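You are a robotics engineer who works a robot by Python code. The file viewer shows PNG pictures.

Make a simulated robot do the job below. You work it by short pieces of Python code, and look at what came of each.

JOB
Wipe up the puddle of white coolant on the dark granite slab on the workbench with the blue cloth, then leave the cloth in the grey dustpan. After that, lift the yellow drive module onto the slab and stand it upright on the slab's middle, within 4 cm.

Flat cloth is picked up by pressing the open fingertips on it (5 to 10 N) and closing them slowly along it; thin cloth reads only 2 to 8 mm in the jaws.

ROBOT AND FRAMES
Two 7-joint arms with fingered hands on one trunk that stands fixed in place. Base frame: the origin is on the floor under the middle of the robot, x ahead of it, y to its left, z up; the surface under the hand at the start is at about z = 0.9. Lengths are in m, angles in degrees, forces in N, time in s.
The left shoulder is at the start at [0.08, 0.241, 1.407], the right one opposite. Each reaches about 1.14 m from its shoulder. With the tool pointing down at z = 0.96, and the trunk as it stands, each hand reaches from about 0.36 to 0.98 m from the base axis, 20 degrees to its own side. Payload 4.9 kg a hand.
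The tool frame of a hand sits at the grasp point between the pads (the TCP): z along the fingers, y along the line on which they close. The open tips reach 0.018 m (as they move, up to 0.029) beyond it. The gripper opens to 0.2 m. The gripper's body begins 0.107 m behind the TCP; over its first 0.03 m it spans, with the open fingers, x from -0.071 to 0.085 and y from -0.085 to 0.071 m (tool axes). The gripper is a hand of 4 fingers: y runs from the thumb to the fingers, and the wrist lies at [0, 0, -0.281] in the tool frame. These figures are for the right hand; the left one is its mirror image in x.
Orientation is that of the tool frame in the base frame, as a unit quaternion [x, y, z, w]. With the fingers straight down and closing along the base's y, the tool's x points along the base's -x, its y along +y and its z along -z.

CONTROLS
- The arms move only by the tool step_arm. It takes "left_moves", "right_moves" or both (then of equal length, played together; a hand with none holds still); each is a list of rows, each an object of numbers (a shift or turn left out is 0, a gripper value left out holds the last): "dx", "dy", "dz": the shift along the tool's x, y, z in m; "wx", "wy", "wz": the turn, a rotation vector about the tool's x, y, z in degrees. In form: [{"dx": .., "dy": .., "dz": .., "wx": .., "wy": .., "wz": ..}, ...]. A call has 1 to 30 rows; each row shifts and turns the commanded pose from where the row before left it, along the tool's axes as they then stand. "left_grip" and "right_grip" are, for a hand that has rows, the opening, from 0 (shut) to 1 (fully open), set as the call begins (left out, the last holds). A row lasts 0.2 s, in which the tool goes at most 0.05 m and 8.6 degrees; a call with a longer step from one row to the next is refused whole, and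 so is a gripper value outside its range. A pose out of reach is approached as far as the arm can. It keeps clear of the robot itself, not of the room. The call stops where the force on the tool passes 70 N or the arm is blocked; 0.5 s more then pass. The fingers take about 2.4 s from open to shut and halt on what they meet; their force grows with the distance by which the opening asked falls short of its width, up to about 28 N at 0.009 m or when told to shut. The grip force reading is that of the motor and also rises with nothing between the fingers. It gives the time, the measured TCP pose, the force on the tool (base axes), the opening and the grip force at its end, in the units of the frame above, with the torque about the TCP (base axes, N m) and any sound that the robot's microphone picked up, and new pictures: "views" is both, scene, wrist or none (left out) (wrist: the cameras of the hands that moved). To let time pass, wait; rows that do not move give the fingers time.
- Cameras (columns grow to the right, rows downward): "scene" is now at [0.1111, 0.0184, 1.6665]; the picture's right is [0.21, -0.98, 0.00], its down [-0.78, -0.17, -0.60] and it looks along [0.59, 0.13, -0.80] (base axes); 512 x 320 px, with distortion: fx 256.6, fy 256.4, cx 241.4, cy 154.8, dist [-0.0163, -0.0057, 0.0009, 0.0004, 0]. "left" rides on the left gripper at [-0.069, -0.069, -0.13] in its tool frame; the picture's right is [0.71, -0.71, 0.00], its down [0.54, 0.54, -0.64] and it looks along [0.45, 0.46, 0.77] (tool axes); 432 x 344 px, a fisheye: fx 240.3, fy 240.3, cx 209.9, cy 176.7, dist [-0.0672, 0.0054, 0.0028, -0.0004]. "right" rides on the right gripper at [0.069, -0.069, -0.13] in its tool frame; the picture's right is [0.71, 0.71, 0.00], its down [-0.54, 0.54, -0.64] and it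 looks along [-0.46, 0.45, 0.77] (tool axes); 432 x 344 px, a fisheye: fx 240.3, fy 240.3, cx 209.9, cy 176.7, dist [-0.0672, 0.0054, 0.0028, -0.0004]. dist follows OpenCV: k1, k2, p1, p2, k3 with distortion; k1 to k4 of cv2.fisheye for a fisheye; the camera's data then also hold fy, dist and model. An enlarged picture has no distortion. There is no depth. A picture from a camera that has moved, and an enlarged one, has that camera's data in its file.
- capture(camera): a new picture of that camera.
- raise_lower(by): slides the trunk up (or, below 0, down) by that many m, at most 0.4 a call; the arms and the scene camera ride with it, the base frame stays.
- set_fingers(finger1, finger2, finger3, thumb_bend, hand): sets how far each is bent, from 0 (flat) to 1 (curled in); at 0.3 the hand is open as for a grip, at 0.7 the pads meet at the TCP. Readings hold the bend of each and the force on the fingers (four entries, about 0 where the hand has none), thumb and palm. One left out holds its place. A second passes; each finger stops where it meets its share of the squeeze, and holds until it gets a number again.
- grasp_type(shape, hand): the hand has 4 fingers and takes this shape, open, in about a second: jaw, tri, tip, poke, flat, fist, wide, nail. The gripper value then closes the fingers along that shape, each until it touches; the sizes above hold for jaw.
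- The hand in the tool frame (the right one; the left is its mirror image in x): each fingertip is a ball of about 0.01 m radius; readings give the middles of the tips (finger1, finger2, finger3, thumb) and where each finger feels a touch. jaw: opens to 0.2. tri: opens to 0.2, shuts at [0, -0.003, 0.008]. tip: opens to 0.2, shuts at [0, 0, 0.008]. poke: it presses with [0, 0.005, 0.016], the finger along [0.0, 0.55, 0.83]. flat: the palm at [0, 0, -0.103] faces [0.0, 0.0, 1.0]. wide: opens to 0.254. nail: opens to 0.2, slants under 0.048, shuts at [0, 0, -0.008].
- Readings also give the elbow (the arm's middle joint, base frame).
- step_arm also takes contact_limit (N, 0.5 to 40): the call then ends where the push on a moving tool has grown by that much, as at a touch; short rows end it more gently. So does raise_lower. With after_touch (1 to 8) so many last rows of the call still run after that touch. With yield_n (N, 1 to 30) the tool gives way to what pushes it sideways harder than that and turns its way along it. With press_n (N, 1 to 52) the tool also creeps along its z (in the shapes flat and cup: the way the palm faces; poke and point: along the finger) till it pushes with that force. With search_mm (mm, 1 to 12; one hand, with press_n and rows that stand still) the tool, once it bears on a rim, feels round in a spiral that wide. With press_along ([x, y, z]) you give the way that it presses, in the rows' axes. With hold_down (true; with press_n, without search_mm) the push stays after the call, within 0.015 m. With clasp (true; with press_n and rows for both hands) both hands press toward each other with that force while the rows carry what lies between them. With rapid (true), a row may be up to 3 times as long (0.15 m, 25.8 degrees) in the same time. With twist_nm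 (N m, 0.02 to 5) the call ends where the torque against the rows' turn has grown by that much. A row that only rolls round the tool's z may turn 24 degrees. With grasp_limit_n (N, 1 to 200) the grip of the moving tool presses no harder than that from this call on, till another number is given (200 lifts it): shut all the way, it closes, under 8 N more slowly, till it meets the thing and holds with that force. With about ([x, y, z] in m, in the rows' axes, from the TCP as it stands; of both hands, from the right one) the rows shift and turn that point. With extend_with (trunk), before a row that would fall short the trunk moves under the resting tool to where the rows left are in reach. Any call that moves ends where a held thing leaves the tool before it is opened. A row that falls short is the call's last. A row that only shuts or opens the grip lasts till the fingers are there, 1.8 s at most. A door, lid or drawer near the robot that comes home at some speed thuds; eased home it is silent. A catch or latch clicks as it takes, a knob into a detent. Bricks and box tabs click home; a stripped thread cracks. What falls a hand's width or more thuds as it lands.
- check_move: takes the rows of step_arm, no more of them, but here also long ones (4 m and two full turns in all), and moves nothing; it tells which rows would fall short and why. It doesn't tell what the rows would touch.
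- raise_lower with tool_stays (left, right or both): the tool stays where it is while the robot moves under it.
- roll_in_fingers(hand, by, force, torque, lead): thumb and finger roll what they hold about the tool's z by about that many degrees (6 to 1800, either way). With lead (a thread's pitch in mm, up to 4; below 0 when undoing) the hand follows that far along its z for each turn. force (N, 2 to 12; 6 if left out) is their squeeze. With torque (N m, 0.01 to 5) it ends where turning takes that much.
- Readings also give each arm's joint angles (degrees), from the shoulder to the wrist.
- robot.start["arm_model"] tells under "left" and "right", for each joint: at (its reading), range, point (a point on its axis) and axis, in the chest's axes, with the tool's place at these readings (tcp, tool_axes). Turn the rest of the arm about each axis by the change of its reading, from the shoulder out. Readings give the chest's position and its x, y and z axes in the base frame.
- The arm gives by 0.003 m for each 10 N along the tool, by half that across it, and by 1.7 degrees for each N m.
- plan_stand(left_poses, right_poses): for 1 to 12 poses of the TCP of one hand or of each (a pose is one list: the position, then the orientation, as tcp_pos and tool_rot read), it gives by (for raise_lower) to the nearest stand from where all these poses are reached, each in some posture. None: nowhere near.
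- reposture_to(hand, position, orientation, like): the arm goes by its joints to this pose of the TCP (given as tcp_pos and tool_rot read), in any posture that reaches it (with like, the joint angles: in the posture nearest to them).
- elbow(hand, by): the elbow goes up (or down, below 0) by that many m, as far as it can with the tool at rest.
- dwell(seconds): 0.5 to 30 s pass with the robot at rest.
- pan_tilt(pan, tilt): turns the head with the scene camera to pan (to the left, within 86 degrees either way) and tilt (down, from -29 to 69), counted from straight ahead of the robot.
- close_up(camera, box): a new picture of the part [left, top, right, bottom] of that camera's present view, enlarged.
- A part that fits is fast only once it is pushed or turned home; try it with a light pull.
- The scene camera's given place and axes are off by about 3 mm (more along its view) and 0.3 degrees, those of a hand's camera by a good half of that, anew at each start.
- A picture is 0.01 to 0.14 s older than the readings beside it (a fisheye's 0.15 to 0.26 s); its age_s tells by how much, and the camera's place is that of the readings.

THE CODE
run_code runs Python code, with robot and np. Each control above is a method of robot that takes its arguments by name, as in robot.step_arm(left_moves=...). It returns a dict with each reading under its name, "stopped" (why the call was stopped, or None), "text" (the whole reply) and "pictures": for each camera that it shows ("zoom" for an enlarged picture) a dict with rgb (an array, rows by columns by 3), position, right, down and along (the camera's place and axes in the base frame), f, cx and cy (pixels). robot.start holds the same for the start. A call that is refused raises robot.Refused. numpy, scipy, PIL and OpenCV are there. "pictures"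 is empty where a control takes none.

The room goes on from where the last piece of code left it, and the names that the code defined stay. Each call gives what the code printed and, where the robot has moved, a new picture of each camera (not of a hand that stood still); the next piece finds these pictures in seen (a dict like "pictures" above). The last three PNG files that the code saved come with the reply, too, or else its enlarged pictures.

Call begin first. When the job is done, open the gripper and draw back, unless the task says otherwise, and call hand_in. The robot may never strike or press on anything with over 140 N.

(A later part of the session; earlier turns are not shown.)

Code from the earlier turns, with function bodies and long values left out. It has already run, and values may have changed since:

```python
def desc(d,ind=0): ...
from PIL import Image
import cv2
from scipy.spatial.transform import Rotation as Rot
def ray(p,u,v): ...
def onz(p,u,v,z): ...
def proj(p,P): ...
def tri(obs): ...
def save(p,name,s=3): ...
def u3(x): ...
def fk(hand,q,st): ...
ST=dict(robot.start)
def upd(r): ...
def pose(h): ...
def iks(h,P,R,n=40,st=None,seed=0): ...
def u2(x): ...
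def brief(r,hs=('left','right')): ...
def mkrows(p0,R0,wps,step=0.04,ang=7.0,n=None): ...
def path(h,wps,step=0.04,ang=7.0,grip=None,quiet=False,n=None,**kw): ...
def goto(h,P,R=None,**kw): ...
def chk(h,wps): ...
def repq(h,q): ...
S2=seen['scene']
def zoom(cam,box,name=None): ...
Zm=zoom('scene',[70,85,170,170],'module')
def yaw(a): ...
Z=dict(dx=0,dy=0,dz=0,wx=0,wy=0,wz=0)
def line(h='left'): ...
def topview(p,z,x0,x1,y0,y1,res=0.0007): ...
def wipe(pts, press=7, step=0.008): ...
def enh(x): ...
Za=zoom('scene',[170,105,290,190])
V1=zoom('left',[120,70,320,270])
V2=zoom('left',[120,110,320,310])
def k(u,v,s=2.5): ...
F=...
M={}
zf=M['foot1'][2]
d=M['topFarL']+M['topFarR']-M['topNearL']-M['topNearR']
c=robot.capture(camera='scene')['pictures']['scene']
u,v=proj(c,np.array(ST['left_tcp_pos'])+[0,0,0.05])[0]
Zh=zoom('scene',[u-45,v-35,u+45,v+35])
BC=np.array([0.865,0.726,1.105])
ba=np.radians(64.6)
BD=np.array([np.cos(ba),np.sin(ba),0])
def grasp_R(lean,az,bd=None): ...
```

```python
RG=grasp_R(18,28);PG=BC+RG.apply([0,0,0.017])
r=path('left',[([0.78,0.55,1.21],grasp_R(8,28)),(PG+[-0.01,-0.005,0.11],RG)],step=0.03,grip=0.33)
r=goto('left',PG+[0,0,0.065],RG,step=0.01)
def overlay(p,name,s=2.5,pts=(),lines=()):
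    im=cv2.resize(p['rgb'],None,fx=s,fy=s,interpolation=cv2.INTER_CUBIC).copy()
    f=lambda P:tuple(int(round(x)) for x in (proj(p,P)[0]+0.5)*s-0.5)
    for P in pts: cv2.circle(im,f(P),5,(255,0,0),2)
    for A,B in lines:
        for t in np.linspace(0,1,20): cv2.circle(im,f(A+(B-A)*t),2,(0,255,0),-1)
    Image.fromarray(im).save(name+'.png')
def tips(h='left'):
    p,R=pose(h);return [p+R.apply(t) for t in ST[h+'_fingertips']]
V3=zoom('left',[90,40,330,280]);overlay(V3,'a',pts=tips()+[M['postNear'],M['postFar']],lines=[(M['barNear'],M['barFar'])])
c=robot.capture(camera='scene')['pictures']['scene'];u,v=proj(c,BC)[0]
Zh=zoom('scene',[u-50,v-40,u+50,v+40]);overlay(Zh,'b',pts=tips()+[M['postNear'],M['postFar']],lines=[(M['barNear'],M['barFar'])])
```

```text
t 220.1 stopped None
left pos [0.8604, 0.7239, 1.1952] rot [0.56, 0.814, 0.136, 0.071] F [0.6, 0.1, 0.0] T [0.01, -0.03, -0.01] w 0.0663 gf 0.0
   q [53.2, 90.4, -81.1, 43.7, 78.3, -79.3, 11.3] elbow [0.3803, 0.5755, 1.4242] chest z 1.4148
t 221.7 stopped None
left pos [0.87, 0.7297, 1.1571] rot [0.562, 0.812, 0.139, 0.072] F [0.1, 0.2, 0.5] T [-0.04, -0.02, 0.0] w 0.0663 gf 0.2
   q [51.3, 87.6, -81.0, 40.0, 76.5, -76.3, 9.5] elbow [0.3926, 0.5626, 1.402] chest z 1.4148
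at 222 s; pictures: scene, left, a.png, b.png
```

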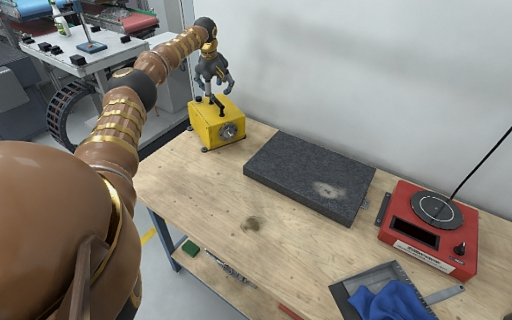

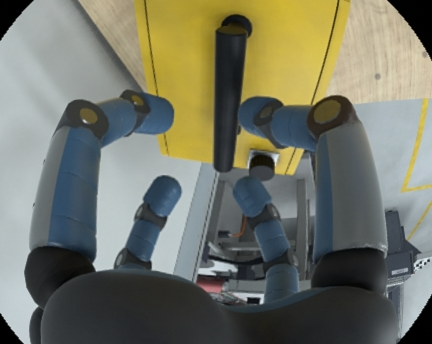

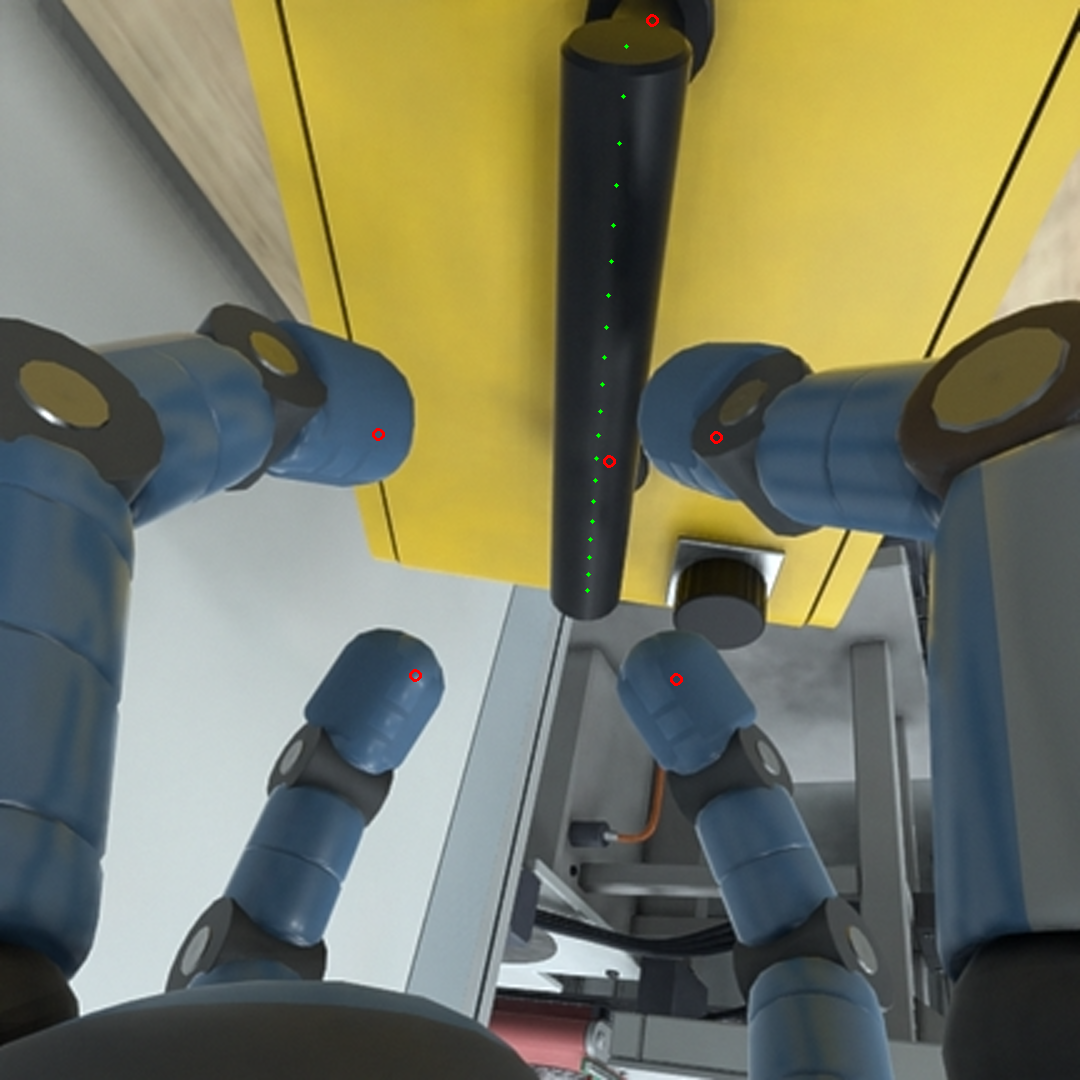

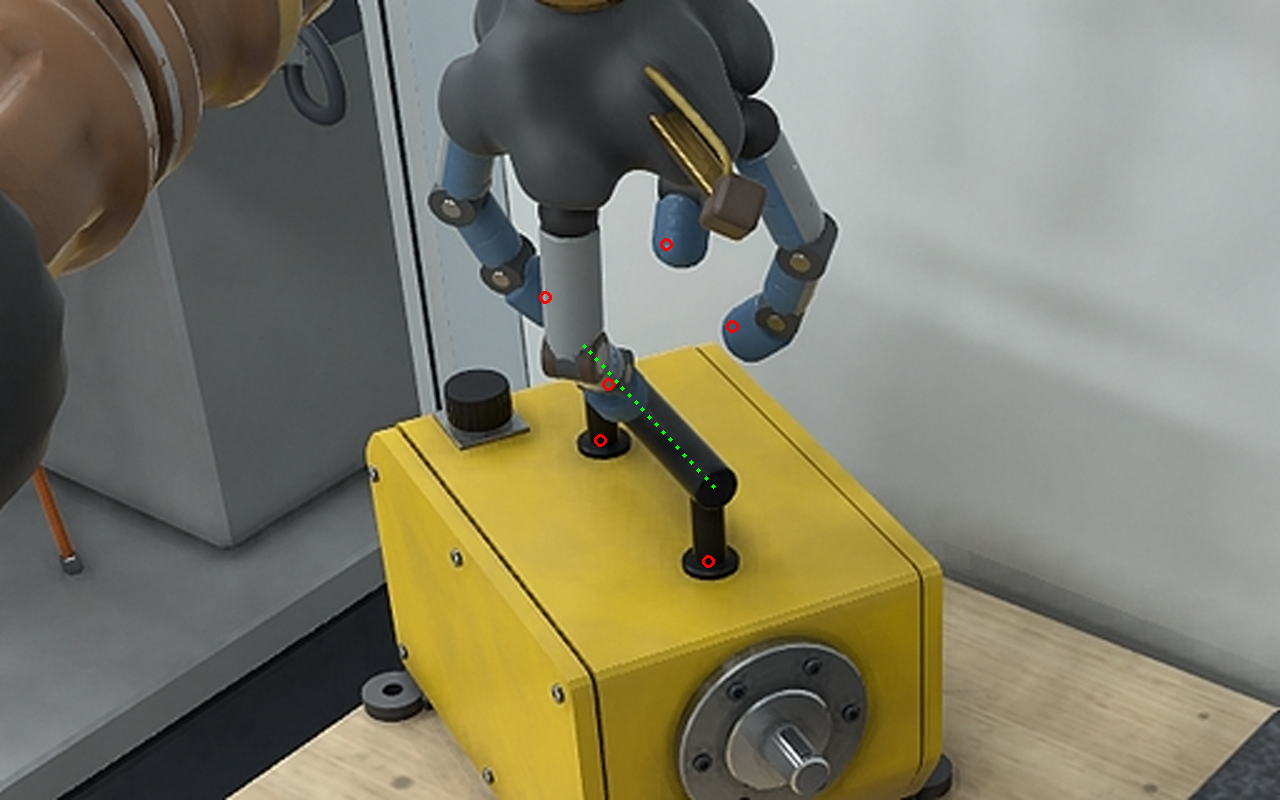

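```python
BN=np.array([-BD[1],BD[0],0])
PG=PG+0.003*BN
r=goto('left',PG+[0,0,0.045],RG,step=0.006,contact_limit=4,quiet=True)
r=goto('left',PG+[0,0,0.008],RG,step=0.004,contact_limit=4)
print(np.array(tips()),ST['left_finger forces'])
V3=zoom('left',[90,40,330,280]);overlay(V3,'a',pts=tips(),lines=[(M['barNear'],M['barFar'])])
Zh=zoom('scene',[u-42,v-30,u+42,v+30]);save(Zh,'b',2.5)
```

```text
t 225.4 stopped None
left pos [0.867, 0.7295, 1.0983] rot [0.558, 0.815, 0.14, 0.07] F [0.0, -0.1, -0.4] T [-0.03, 0.01, 0.01] w 0.0663 gf 0.0
   q [51.7, 85.7, -85.4, 40.3, 78.2, -72.3, 10.6] elbow [0.3896, 0.5653, 1.3774] chest z 1.4055
[[0.8846 0.6903 1.0893]
 [0.9064 0.7446 1.1033]
 [0.8538 0.7712 1.0921]
 [0.8306 0.7164 1.0777]] [0.0, 0.1, 0.0, 0.0, 0.0, 0.0]
at 225 s; pictures: scene, left, a.png, b.png
```

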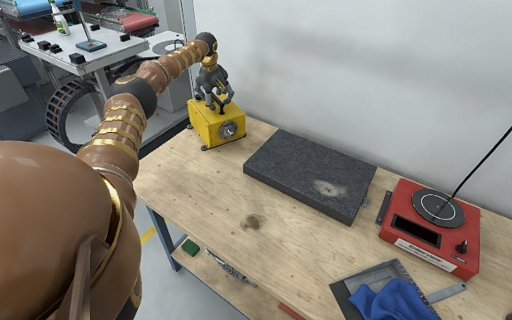

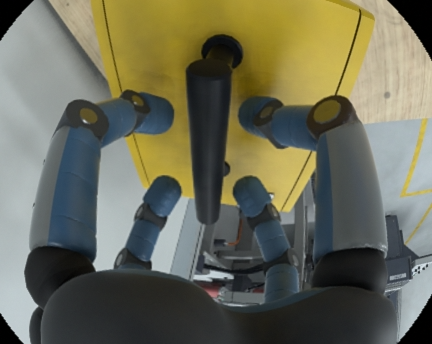

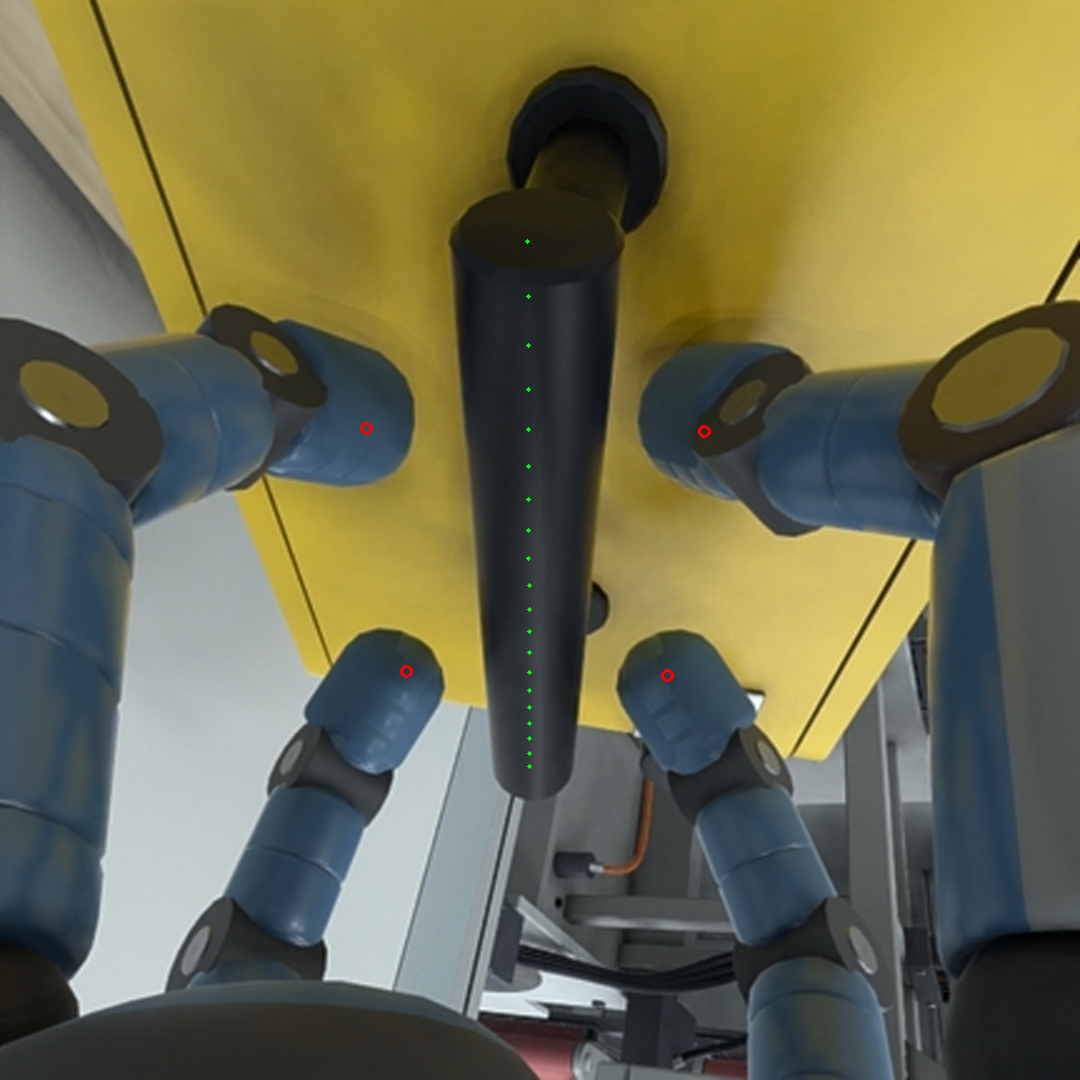

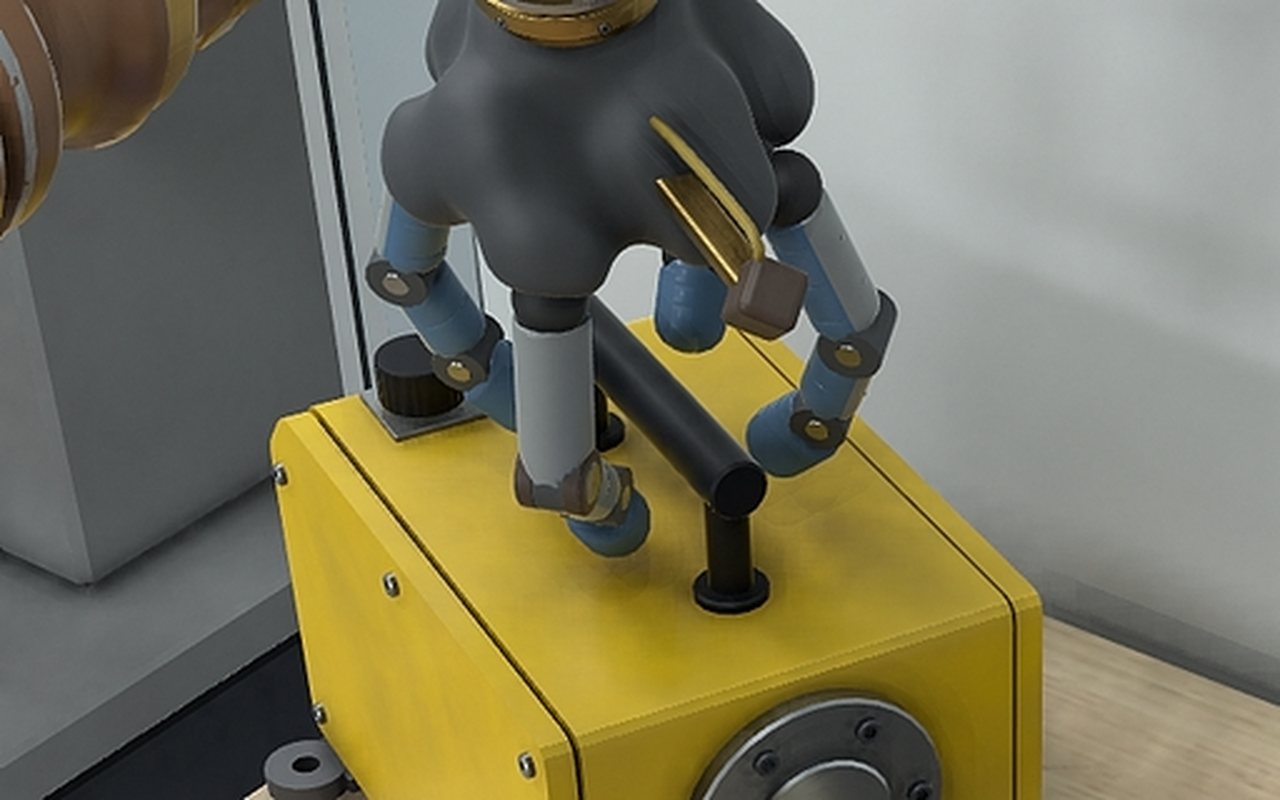

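```python
upd(robot.step_arm(left_moves=[Z]*4,left_grip=0.23));line()
r=goto('left',PG+[0.001,0,-0.003],RG,step=0.003,contact_limit=3)
print(np.array(tips()))
upd(robot.step_arm(left_moves=[Z]*4,left_grip=0.12));line()
upd(robot.step_arm(left_moves=[Z]*10,left_grip=0.0));line()
print(np.array(tips()),ST['left_fingertips'],ST['left_bend']);print([l for l in robot.dwell(seconds=0.5)['text'].split('\n') if l.startswith('left')])
V3=zoom('left',[90,40,330,280]);save(V3,'a',2.5)
Zh=zoom('scene',[u-42,v-30,u+42,v+30]);save(Zh,'b',2.5)
```

```text
z [0.8665, 0.7294, 1.0983] F [0.4, 0.1, -0.4] w 0.047 gf 0.1 ff [0.0, 0.1, 0.0, 0.0, 0.1, 0.0] None
t 229.1 stopped None
left pos [0.8671, 0.7299, 1.0862] rot [0.557, 0.815, 0.141, 0.075] F [-0.6, -0.5, 1.6] T [-0.03, 0.04, 0.01] w 0.047 gf 0.1
   q [51.7, 84.7, -85.1, 40.1, 77.7, -71.2, 10.4] elbow [0.3885, 0.5667, 1.3683] chest z 1.4056
[[0.8808 0.7012 1.0771]
 [0.8991 0.742  1.0894]
 [0.8575 0.7602 1.0802]
 [0.8421 0.7203 1.0694]]
z [0.8673, 0.7305, 1.0869] F [0.5, 0.2, -0.3] w 0.0236 gf 0.0 ff [0.0, 0.0, 0.0, 0.0, 0.1, 0.1] None
z [0.867, 0.7304, 1.0847] F [-3.2, -0.3, 0.0] w 0.0008 gf 27.8 ff [0.1, 0.1, 0.1, 0.1, 4.2, 0.0] None
[[0.8729 0.7232 1.077 ]
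 [0.8778 0.7355 1.0803]
 [0.8668 0.741  1.0781]
 [0.8613 0.7282 1.0742]] [[-0.0091, 0.0004, 0.0079], [0.0006, 0.0099, 0.0079], [0.0097, 0.0014, 0.0078], [-0.0003, -0.0091, 0.0081]] [0.7, 0.7, 0.7, 0.7]
['left_tcp_pos: [0.867, 0.7304, 1.0847]', 'left_tool_rot: [0.557, 0.815, 0.141, 0.074]', 'left_wrist_force: [-2.0, -0.1, -0.2]', 'left_mean force: [-2.53, -0.6, 0.07]', 'left_ft_torque: [0.05, -0.07, -0.1]', 'left_grip_width: 0.0008', 'left_gripper_force: 27.5', 'left_shape: jaw', 'left_bend: [0.7, 0.7, 0.7, 0.7]', 'left_finger forces: [0.1, 0.0, 0.1, 0.0, 4.1, 0.0]', 'left_fingertips: [[-0.0091, 0.0004, 0.0079], [0.0006, 0.0099, 0.0079], [0.0097, 0.0014, 0.0078], [-0.0003, -0.0091, 0.0081]]', 'left_touch: [-, -, -, [-0.0046, -0.0171, -0.0184]]', 'left_joint angles: [51.9, 84.6, -85.1, 40.3, 77.6, -71.1, 10.4]', 'left_elbow: [0.3872, 0.5705, 1.3659]']
at 235 s; pictures: scene, left, a.png, b.png
```

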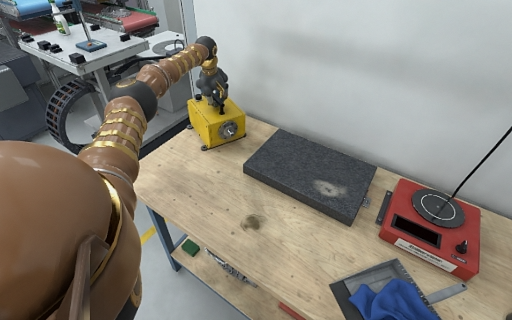

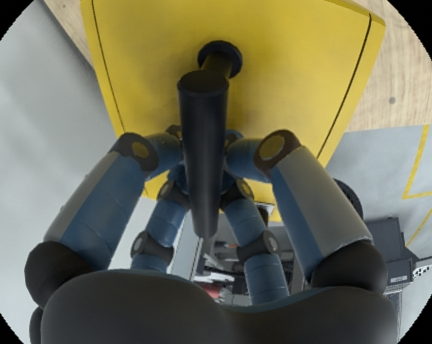

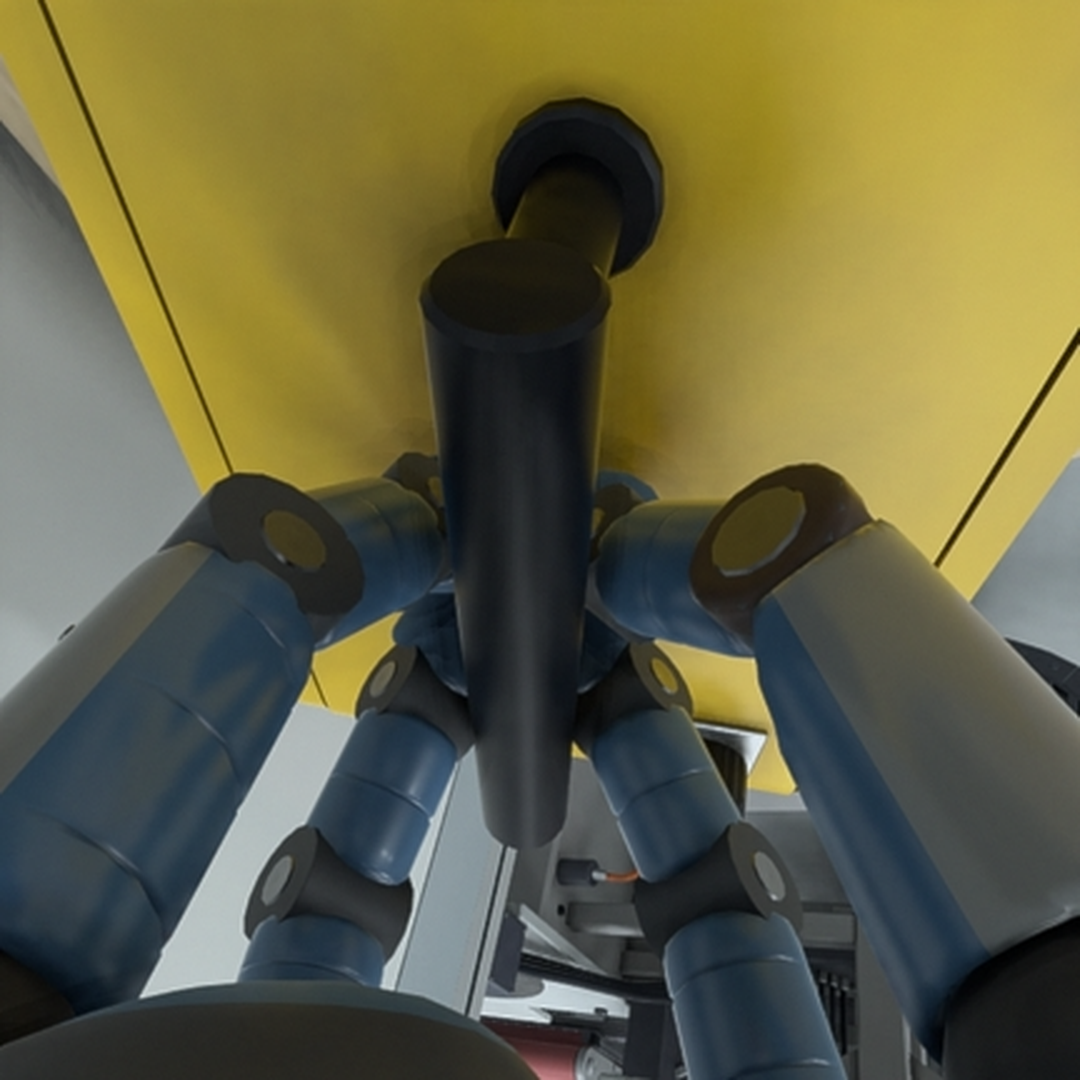

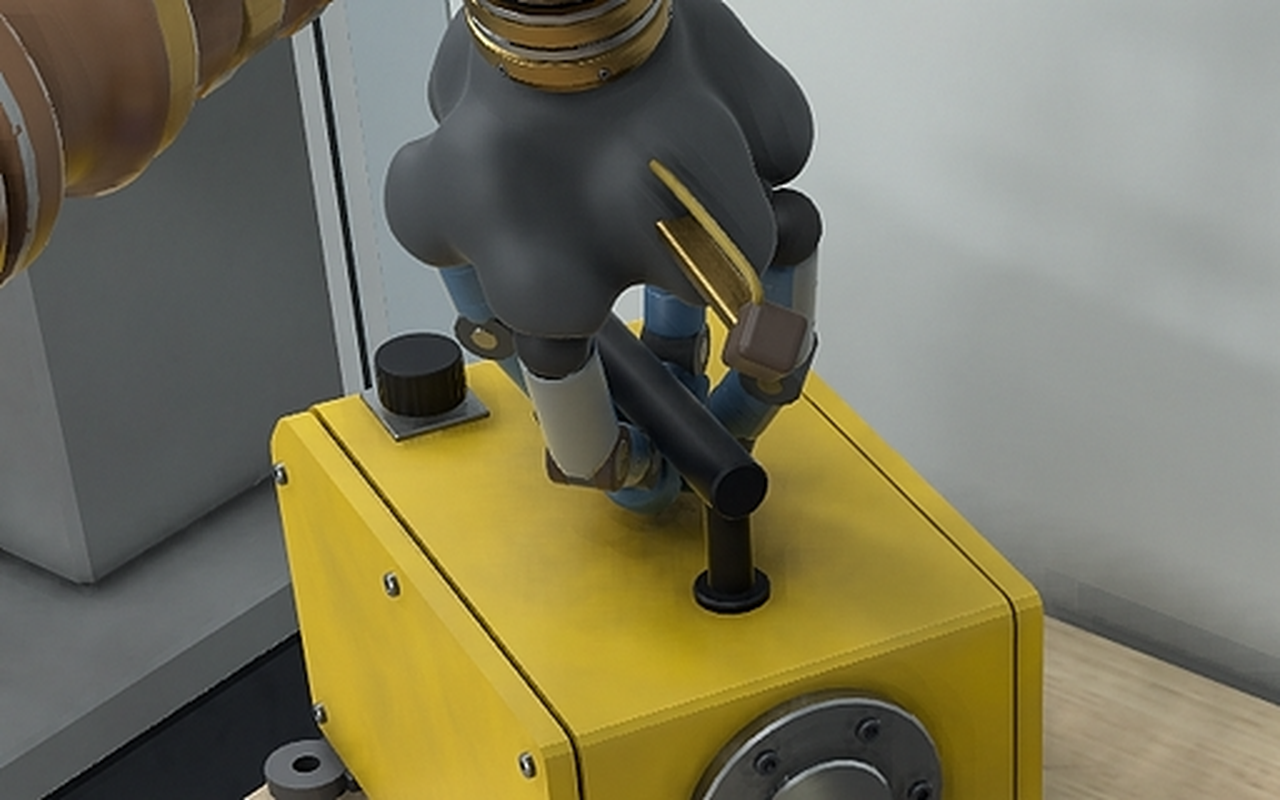

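```python
def rel(d,n=1,hold=2,yawdeg=0,**kw):
    p,R=pose('left')
    rows=mkrows(p,R,[(p+np.array(d),Rot.from_euler('z',yawdeg,degrees=True)*R)],n=n)+[Z]*hold
    r=upd(robot.step_arm(left_moves=rows,**kw))
    print(ST['left_tcp_pos'],'F',ST['left_wrist_force'],'T',ST['left_ft_torque'],'w',ST['left_grip_width'],'gf',ST['left_gripper_force'],ST['left_finger forces'],ST['left_bend'],r['stopped'],[l for l in r['text'].split('\n') if 'sound' in l or 'heard' in l])
    return r
for i in range(7):
    r=rel([0,0,0.004],n=2)
    if r['stopped'] or ST['left_grip_width']>0.014 or ST['left_wrist_force'][2]<-52: break
Zh=zoom('scene',[u-50,v-25,u+50,v+55]);save(Zh,'b',2.5)
```

```text
[0.8663, 0.73, 1.0852] F [-2.6, -0.6, -4.2] T [0.02, -0.05, -0.08] w 0.0007 gf 27.9 [0.1, 0.2, 0.0, 0.0, 5.5, 0.0] [0.7, 0.7, 0.7, 0.7] None []
[0.8675, 0.7321, 1.0862] F [-2.5, 0.0, -12.1] T [0.02, -0.06, -0.12] w 0.0007 gf 28.7 [0.1, 0.1, 0.1, 0.0, 6.9, 0.0] [0.7, 0.7, 0.7, 0.7] None []
[0.8668, 0.7317, 1.0866] F [-3.1, -1.6, -16.1] T [0.0, -0.09, -0.14] w 0.0007 gf 27.8 [0.0, 0.1, 0.0, 0.0, 8.0, 0.0] [0.7, 0.7, 0.7, 0.7] None []
[0.8688, 0.7338, 1.0886] F [0.1, -1.2, -28.3] T [-0.18, 0.04, -0.11] w 0.0007 gf 28.0 [0.2, 0.1, 0.1, 0.0, 7.1, 0.1] [0.7, 0.7, 0.7, 0.7] None []
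[0.8699, 0.7324, 1.0905] F [-1.3, -0.2, -36.3] T [-0.37, 0.01, 0.03] w 0.0007 gf 28.2 [0.9, 0.0, 0.1, 0.0, 3.8, 0.0] [0.7, 0.7, 0.7, 0.7] None []
[0.8682, 0.7329, 1.1053] F [0.1, -0.4, -37.8] T [-0.42, 0.04, 0.0] w 0.0007 gf 27.8 [0.9, 0.1, 0.0, 0.1, 3.5, 0.0] [0.7, 0.7, 0.7, 0.7] None []
[0.8667, 0.7315, 1.1131] F [0.8, -0.7, -37.1] T [-0.4, 0.06, 0.03] w 0.0007 gf 28.0 [0.9, 0.1, 0.1, 0.0, 3.3, 0.0] [0.7, 0.7, 0.7, 0.7] None []
at 242 s; pictures: scene, left, b.png
```

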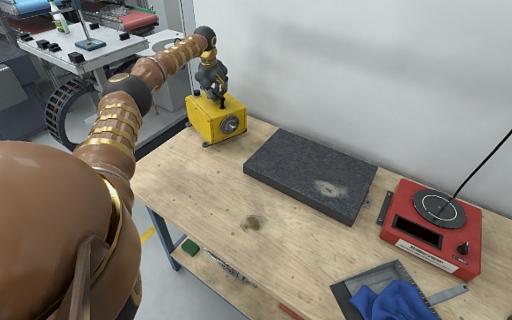

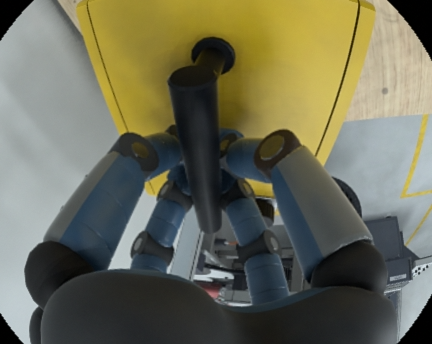

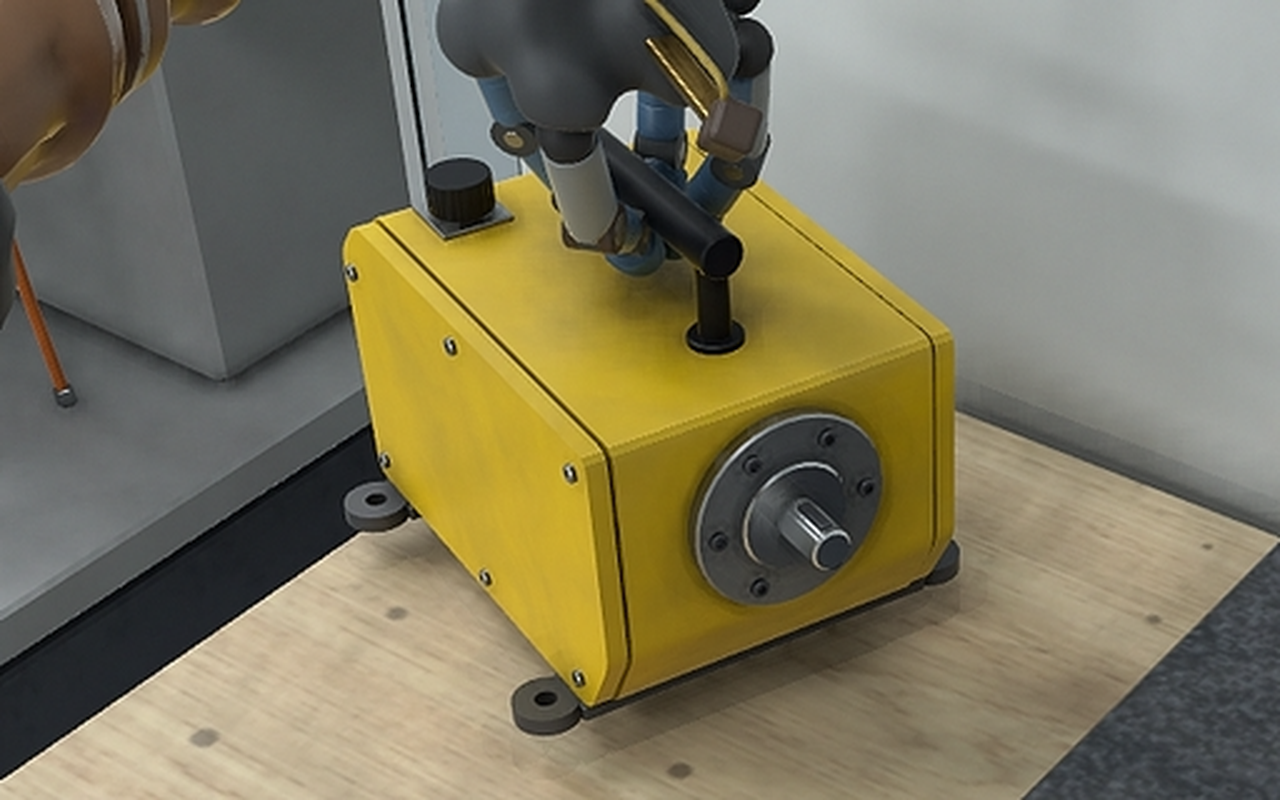

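```python
def smooth(d,n=28,yawdeg=0,**kw):
    p,R=pose('left');d=np.array(d,float)
    s=0.5-0.5*np.cos(np.pi*np.arange(1,n+1)/n)
    rows=mkrows(p,R,[(p+d*x,Rot.from_euler('z',yawdeg*x,degrees=True)*R) for x in s],n=1)+[Z]*2
    r=upd(robot.step_arm(left_moves=rows,**kw))
    print(ST['left_tcp_pos'],'F',ST['left_wrist_force'],'T',ST['left_ft_torque'],'w',ST['left_grip_width'],'gf',ST['left_gripper_force'],ST['left_joint angles'],r['stopped'])
    return r
chk('left',[([0.85,0.71,1.185],RG),([0.85,0.48,1.185],Rot.from_euler('z',10,degrees=True)*RG),([0.86,0.245,1.185],Rot.from_euler('z',20,degrees=True)*RG),([0.86,0.245,1.14],Rot.from_euler('z',20,degrees=True)*RG)])
r=smooth([-0.015,-0.015,0.07],n=16)
if not r['stopped']: r=smooth([-0.005,-0.235,0],n=28,yawdeg=10)
```

```text
every row is in reach
left fingertips at the last pose, as now bent (base frame): [[0.868, 0.24, 1.129], [0.87, 0.252, 1.133], [0.857, 0.253, 1.13], [0.856, 0.241, 1.127]]
[0.8518, 0.7166, 1.1835] F [-0.3, 0.6, -37.2] T [-0.38, 0.13, -0.03] w 0.0007 gf 28.1 [56.6, 92.9, -84.0, 51.1, 81.6, -79.4, 16.1] None
[0.8464, 0.4803, 1.1831] F [-0.3, 0.3, -37.6] T [-0.33, 0.05, -0.03] w 0.0007 gf 27.9 [52.9, 92.2, -84.9, 79.5, 74.8, -87.4, 57.8] None
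at 254 s; pictures: scene, left
```

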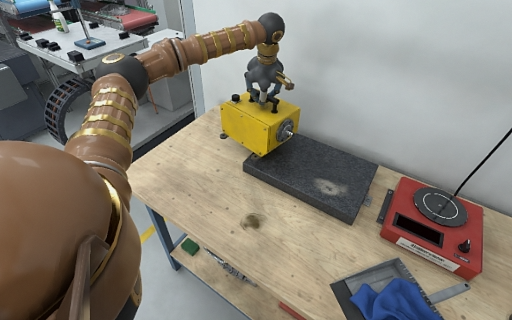

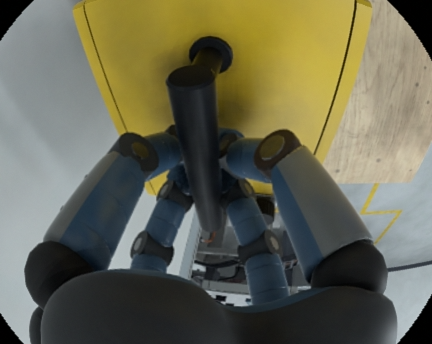

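```python
p,_=pose('left')
r=smooth([0.860-p[0],0.245-p[1],0],n=28,yawdeg=10)
r=smooth([0,0,-0.02],n=8)
r=upd(robot.pan_tilt(pan=15,tilt=42));c=r['pictures']['scene'];u,v=proj(c,[0.86,0.244,1.03])[0]
Zh=zoom('scene',[u-85,v-53,u+85,v+53]);save(Zh,'b',2.5)
```

```text
[0.8602, 0.244, 1.1801] F [1.2, -0.6, -40.3] T [-0.37, -0.09, 0.01] w 0.0004 gf 27.9 [33.2, 90.3, -84.5, 79.9, 70.7, -96.2, 85.9] None
[0.8593, 0.2456, 1.1626] F [-0.3, -0.6, -37.6] T [-0.38, 0.02, 0.01] w 0.0004 gf 28.2 [33.2, 88.9, -85.1, 80.0, 69.4, -95.5, 86.2] None
at 265 s; pictures: scene, left, b.png
```

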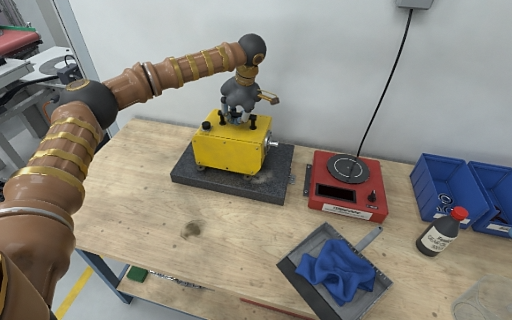

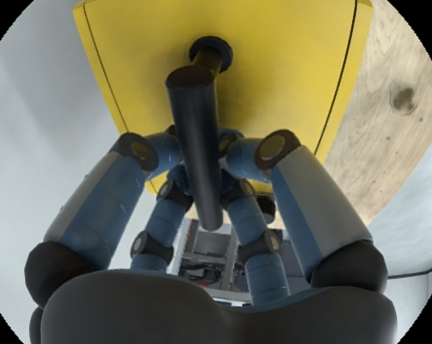

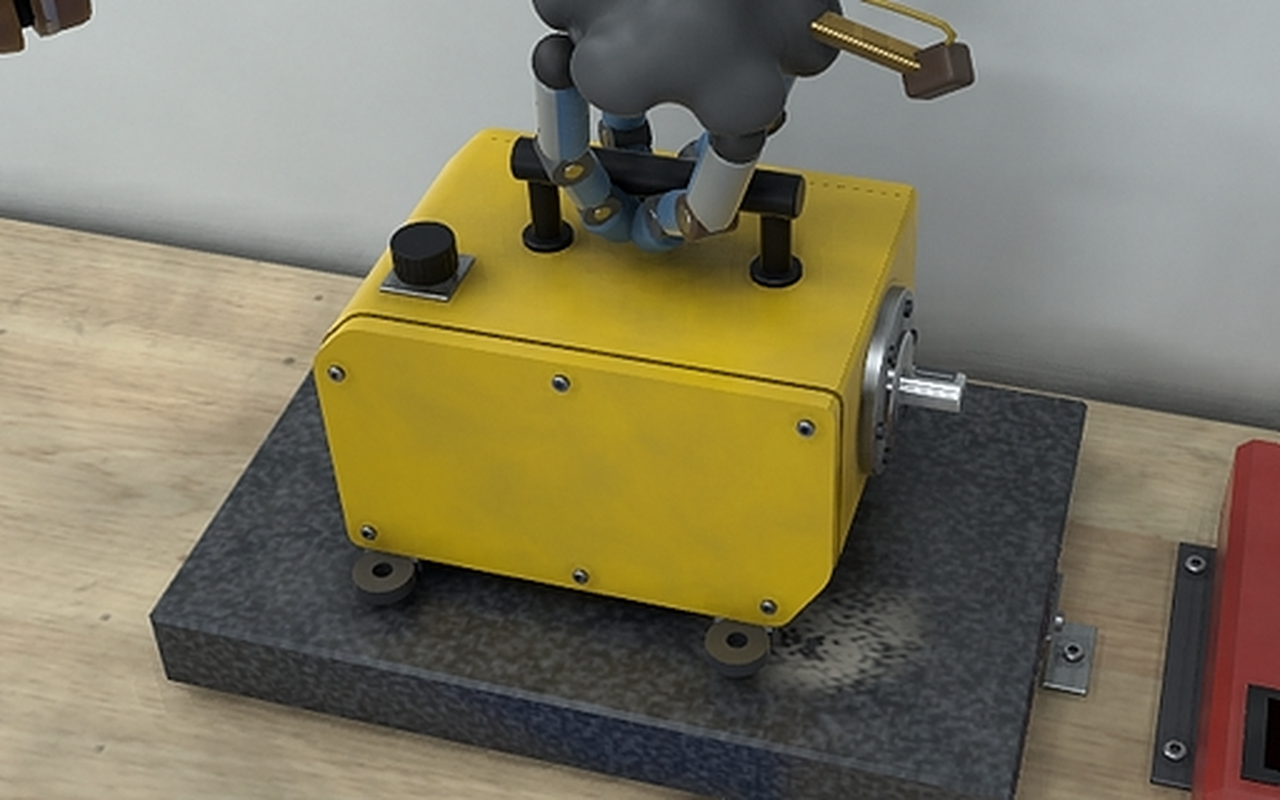

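```python
f1=onz(Zh,*k(736,639),0.98);f2=onz(Zh,*k(383,570),0.98);d=(f2-f1)/np.linalg.norm(f2-f1)
cen=(f1+f2)/2+0.101*np.array([d[1],-d[0],0]);print(f1,f2,cen,np.degrees(np.arctan2(d[1],d[0])))
print('slab corners',onz(Zh,*k(150,615),0.96),onz(Zh,*k(1086,402),0.96))
e=np.clip(np.array([0.8595,0.244])-cen[:2],-0.015,0.015)
r=rel([e[0],e[1],-0.004],n=6)
for i in range(14):
    r=rel([0,0,-0.003],n=2)
    if r['stopped'] or ST['left_wrist_force'][2]>-4: break
Zh=zoom('scene',[u-85,v-53,u+85,v+53]);save(Zh,'b',2.5)
```

```text
[0.7563 0.1683 0.98  ] [0.7564 0.3551 0.98  ] [0.8573 0.2617 0.98  ] 89.97977148419312
slab corners [0.7129 0.4687 0.96  ] [1.0074 0.0214 0.96  ]
[0.8621, 0.2295, 1.1575] F [0.0, -0.5, -37.1] T [-0.38, 0.0, 0.0] w 0.0004 gf 28.1 [2.0, 0.0, 0.1, 0.1, 2.2, 0.1] [0.7, 0.7, 0.7, 0.7] None []
[0.8633, 0.2309, 1.1545] F [-0.3, 0.4, -38.2] T [-0.33, -0.04, 0.02] w 0.0004 gf 28.1 [2.0, 0.0, 0.0, 0.0, 2.1, 0.1] [0.7, 0.7, 0.7, 0.7] None []
[0.8615, 0.2301, 1.1521] F [-0.5, 0.2, -35.9] T [-0.26, -0.03, 0.03] w 0.0004 gf 27.9 [2.5, 0.0, 0.1, 0.0, 2.2, 0.0] [0.7, 0.7, 0.7, 0.7] None []
[0.862, 0.2301, 1.1511] F [-0.8, -1.5, -32.7] T [-0.18, 0.01, 0.01] w 0.0004 gf 28.0 [2.4, 0.0, 0.0, 0.0, 2.0, 0.0] [0.7, 0.7, 0.7, 0.7] None []
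[0.8604, 0.2275, 1.1506] F [-0.3, -1.9, -28.3] T [-0.14, -0.01, 0.02] w 0.0004 gf 28.0 [2.3, 0.0, 0.0, 0.0, 2.3, 0.1] [0.7, 0.7, 0.7, 0.7] None []
[0.8603, 0.2274, 1.1502] F [0.5, 0.3, -20.2] T [-0.17, 0.0, 0.0] w 0.0005 gf 28.5 [2.4, 0.1, 0.1, 0.1, 1.9, 0.0] [0.7, 0.7, 0.7, 0.7] None []
[0.8617, 0.2289, 1.1494] F [1.3, 1.3, -11.5] T [-0.13, 0.03, -0.04] w 0.0005 gf 28.3 [2.5, 0.0, 0.0, 0.0, 1.6, 0.0] [0.7, 0.7, 0.7, 0.7] None []
[0.8595, 0.2294, 1.148] F [3.6, 2.0, -3.5] T [-0.07, 0.02, 0.0] w 0.0004 gf 27.2 [2.2, 0.0, 0.1, 0.0, 1.1, 0.0] [0.7, 0.7, 0.7, 0.7] None []
at 274 s; pictures: scene, left, b.png
```

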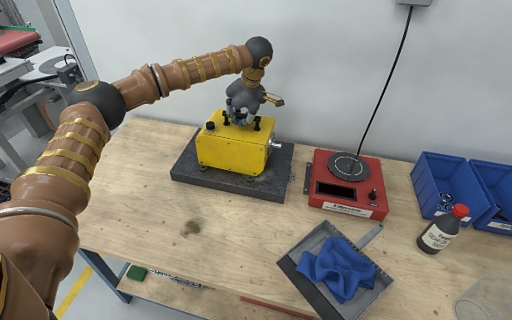

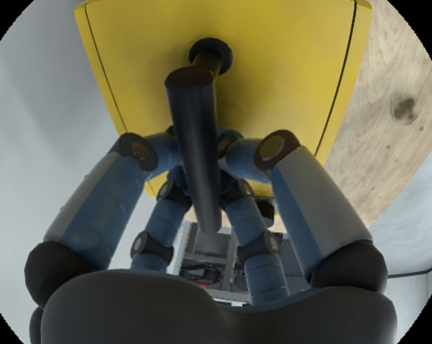

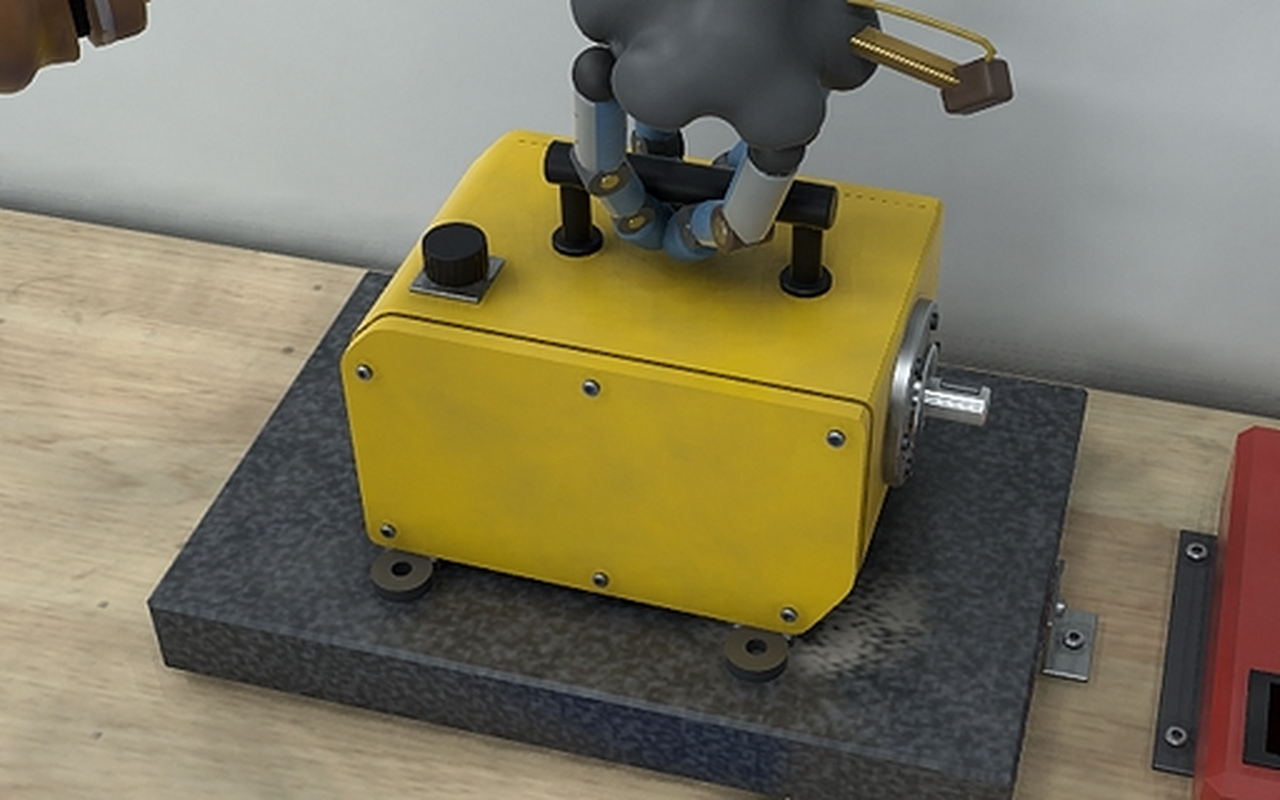

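```python
r=rel([0,0,-0.001],n=1)
r=rel([0,0,0],n=1,hold=5,left_grip=0.24)
r=rel([0,0,0.008],n=4,hold=4,left_grip=0.38)
r=rel([0,0,0.05],n=12,hold=0,contact_limit=5)
if not r['stopped']: r=rel([-0.01,0,0.06],n=5,hold=0)
Zh=zoom('scene',[u-85,v-53,u+85,v+53]);save(Zh,'b',2.5)
```

```text
[0.8614, 0.2284, 1.1483] F [2.8, 0.3, -3.0] T [-0.05, 0.0, 0.01] w 0.0004 gf 27.7 [1.9, 0.0, 0.0, 0.0, 1.0, 0.1] [0.7, 0.7, 0.7, 0.7] None []
[0.8595, 0.228, 1.1476] F [0.3, -0.1, 0.4] T [-0.04, 0.01, 0.0] w 0.0473 gf 0.0 [0.0, 0.0, 0.0, 0.0, 0.0, 0.0] [0.6, 0.6, 0.6, 0.61] None []
[0.8625, 0.2309, 1.1514] F [2.6, 2.7, 16.2] T [-0.45, 0.3, 0.04] w 0.0763 gf 0.0 [0.0, 0.1, 0.0, 0.1, 15.8, 0.0] [0.55, 0.55, 0.55, 0.54] None []
[0.8621, 0.2278, 1.1946] F [-1.2, -0.2, 0.0] T [-0.01, -0.03, -0.02] w 0.0749 gf 0.0 [0.0, 0.0, 0.0, 0.0, 0.0, 0.0] [0.55, 0.55, 0.55, 0.55] None []
[0.8511, 0.2294, 1.2534] F [-0.5, 0.0, -1.3] T [-0.02, -0.03, -0.01] w 0.0749 gf 0.1 [0.0, 0.0, 0.0, 0.0, 0.0, 0.1] [0.55, 0.55, 0.55, 0.55] None []
at 285 s; pictures: scene, left, b.png
```

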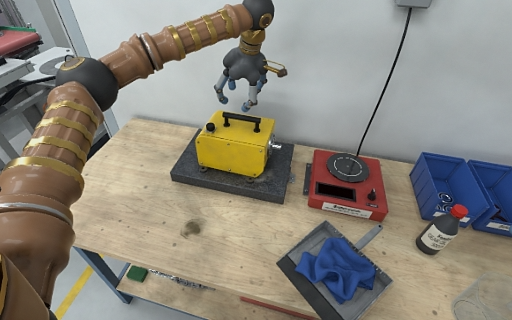

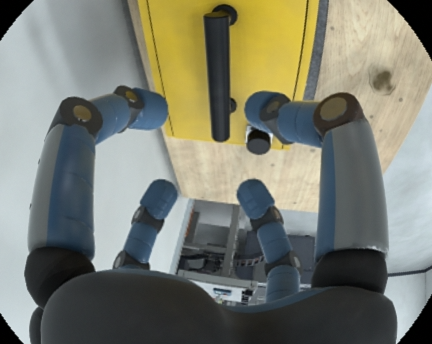

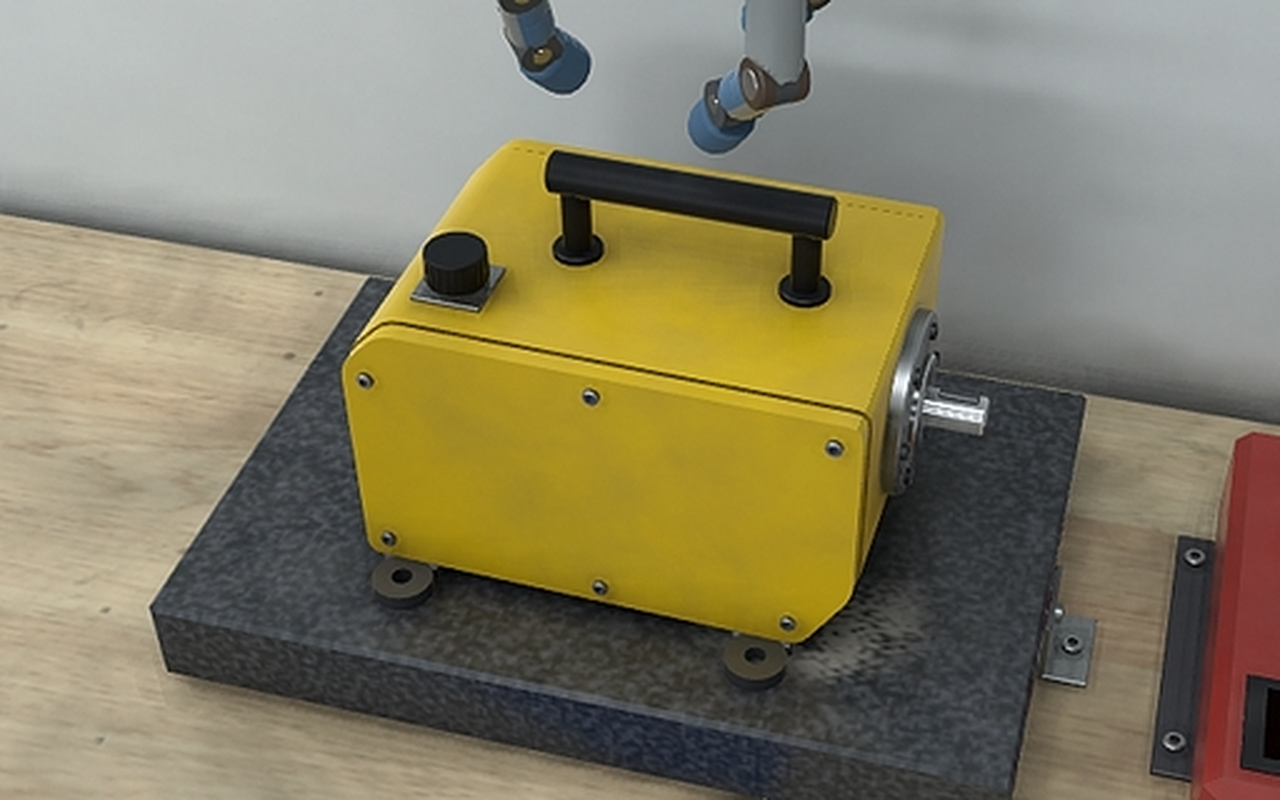

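```python
f1=onz(Zh,*k(755,655),0.967);f2=onz(Zh,*k(402,576),0.967);d=(f2-f1)/np.linalg.norm(f2-f1)
print('feet centre',(f1+f2)/2+0.101*np.array([d[1],-d[0],0]))
pa=onz(Zh,*k(805,290),1.121);pb=onz(Zh,*k(578,248),1.121);print('handle centre',(pa+pb)/2)
r=goto('left',[0.72,0.32,1.27],None,step=0.03,quiet=True)
r=brief(robot.raise_lower(by=1.6086-ST['chest position'][2]),('left',))
r=goto('left',[0.50,0.62,1.40],yaw(-90),step=0.04,grip=1.0)
r=upd(robot.pan_tilt(pan=10,tilt=52));SF=r['pictures']['scene']
Image.fromarray(np.vstack([S2['rgb'],SF['rgb']])).resize((1024,1280),Image.LANCZOS).save('a.png')
Zp2=zoom('scene',[245,180,365,290]);save(Zp2,'b',2)
Zs3=zoom('scene',[155,95,285,190]);save(Zs3,'c',2)
```

```text
feet centre [0.8558 0.2483 0.967 ]
handle centre [0.8516 0.217  1.121 ]
t 289.8 stopped None
left pos [0.7227, 0.3189, 1.4691] rot [0.406, 0.9, 0.151, 0.048] F [0.0, 0.7, -0.1] T [0.03, -0.02, 0.04] w 0.0749 gf 0.2
   q [52.1, 99.7, -81.1, 104.7, 83.4, -99.3, 93.0] elbow [0.3797, 0.5627, 1.6882] chest z 1.6061
t 292.3 stopped None
left pos [0.5013, 0.6217, 1.4004] rot [0.707, 0.707, 0.002, 0.003] F [-0.1, 0.4, 0.9] T [-0.01, 0.0, 0.0] w 0.1993 gf 0.1
   q [93.6, 88.8, -79.6, 108.9, 92.1, -99.8, 15.4] elbow [0.0919, 0.6881, 1.6087] chest z 1.6098
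at 293 s; pictures: scene, right, left, a.png, b.png, c.png
```

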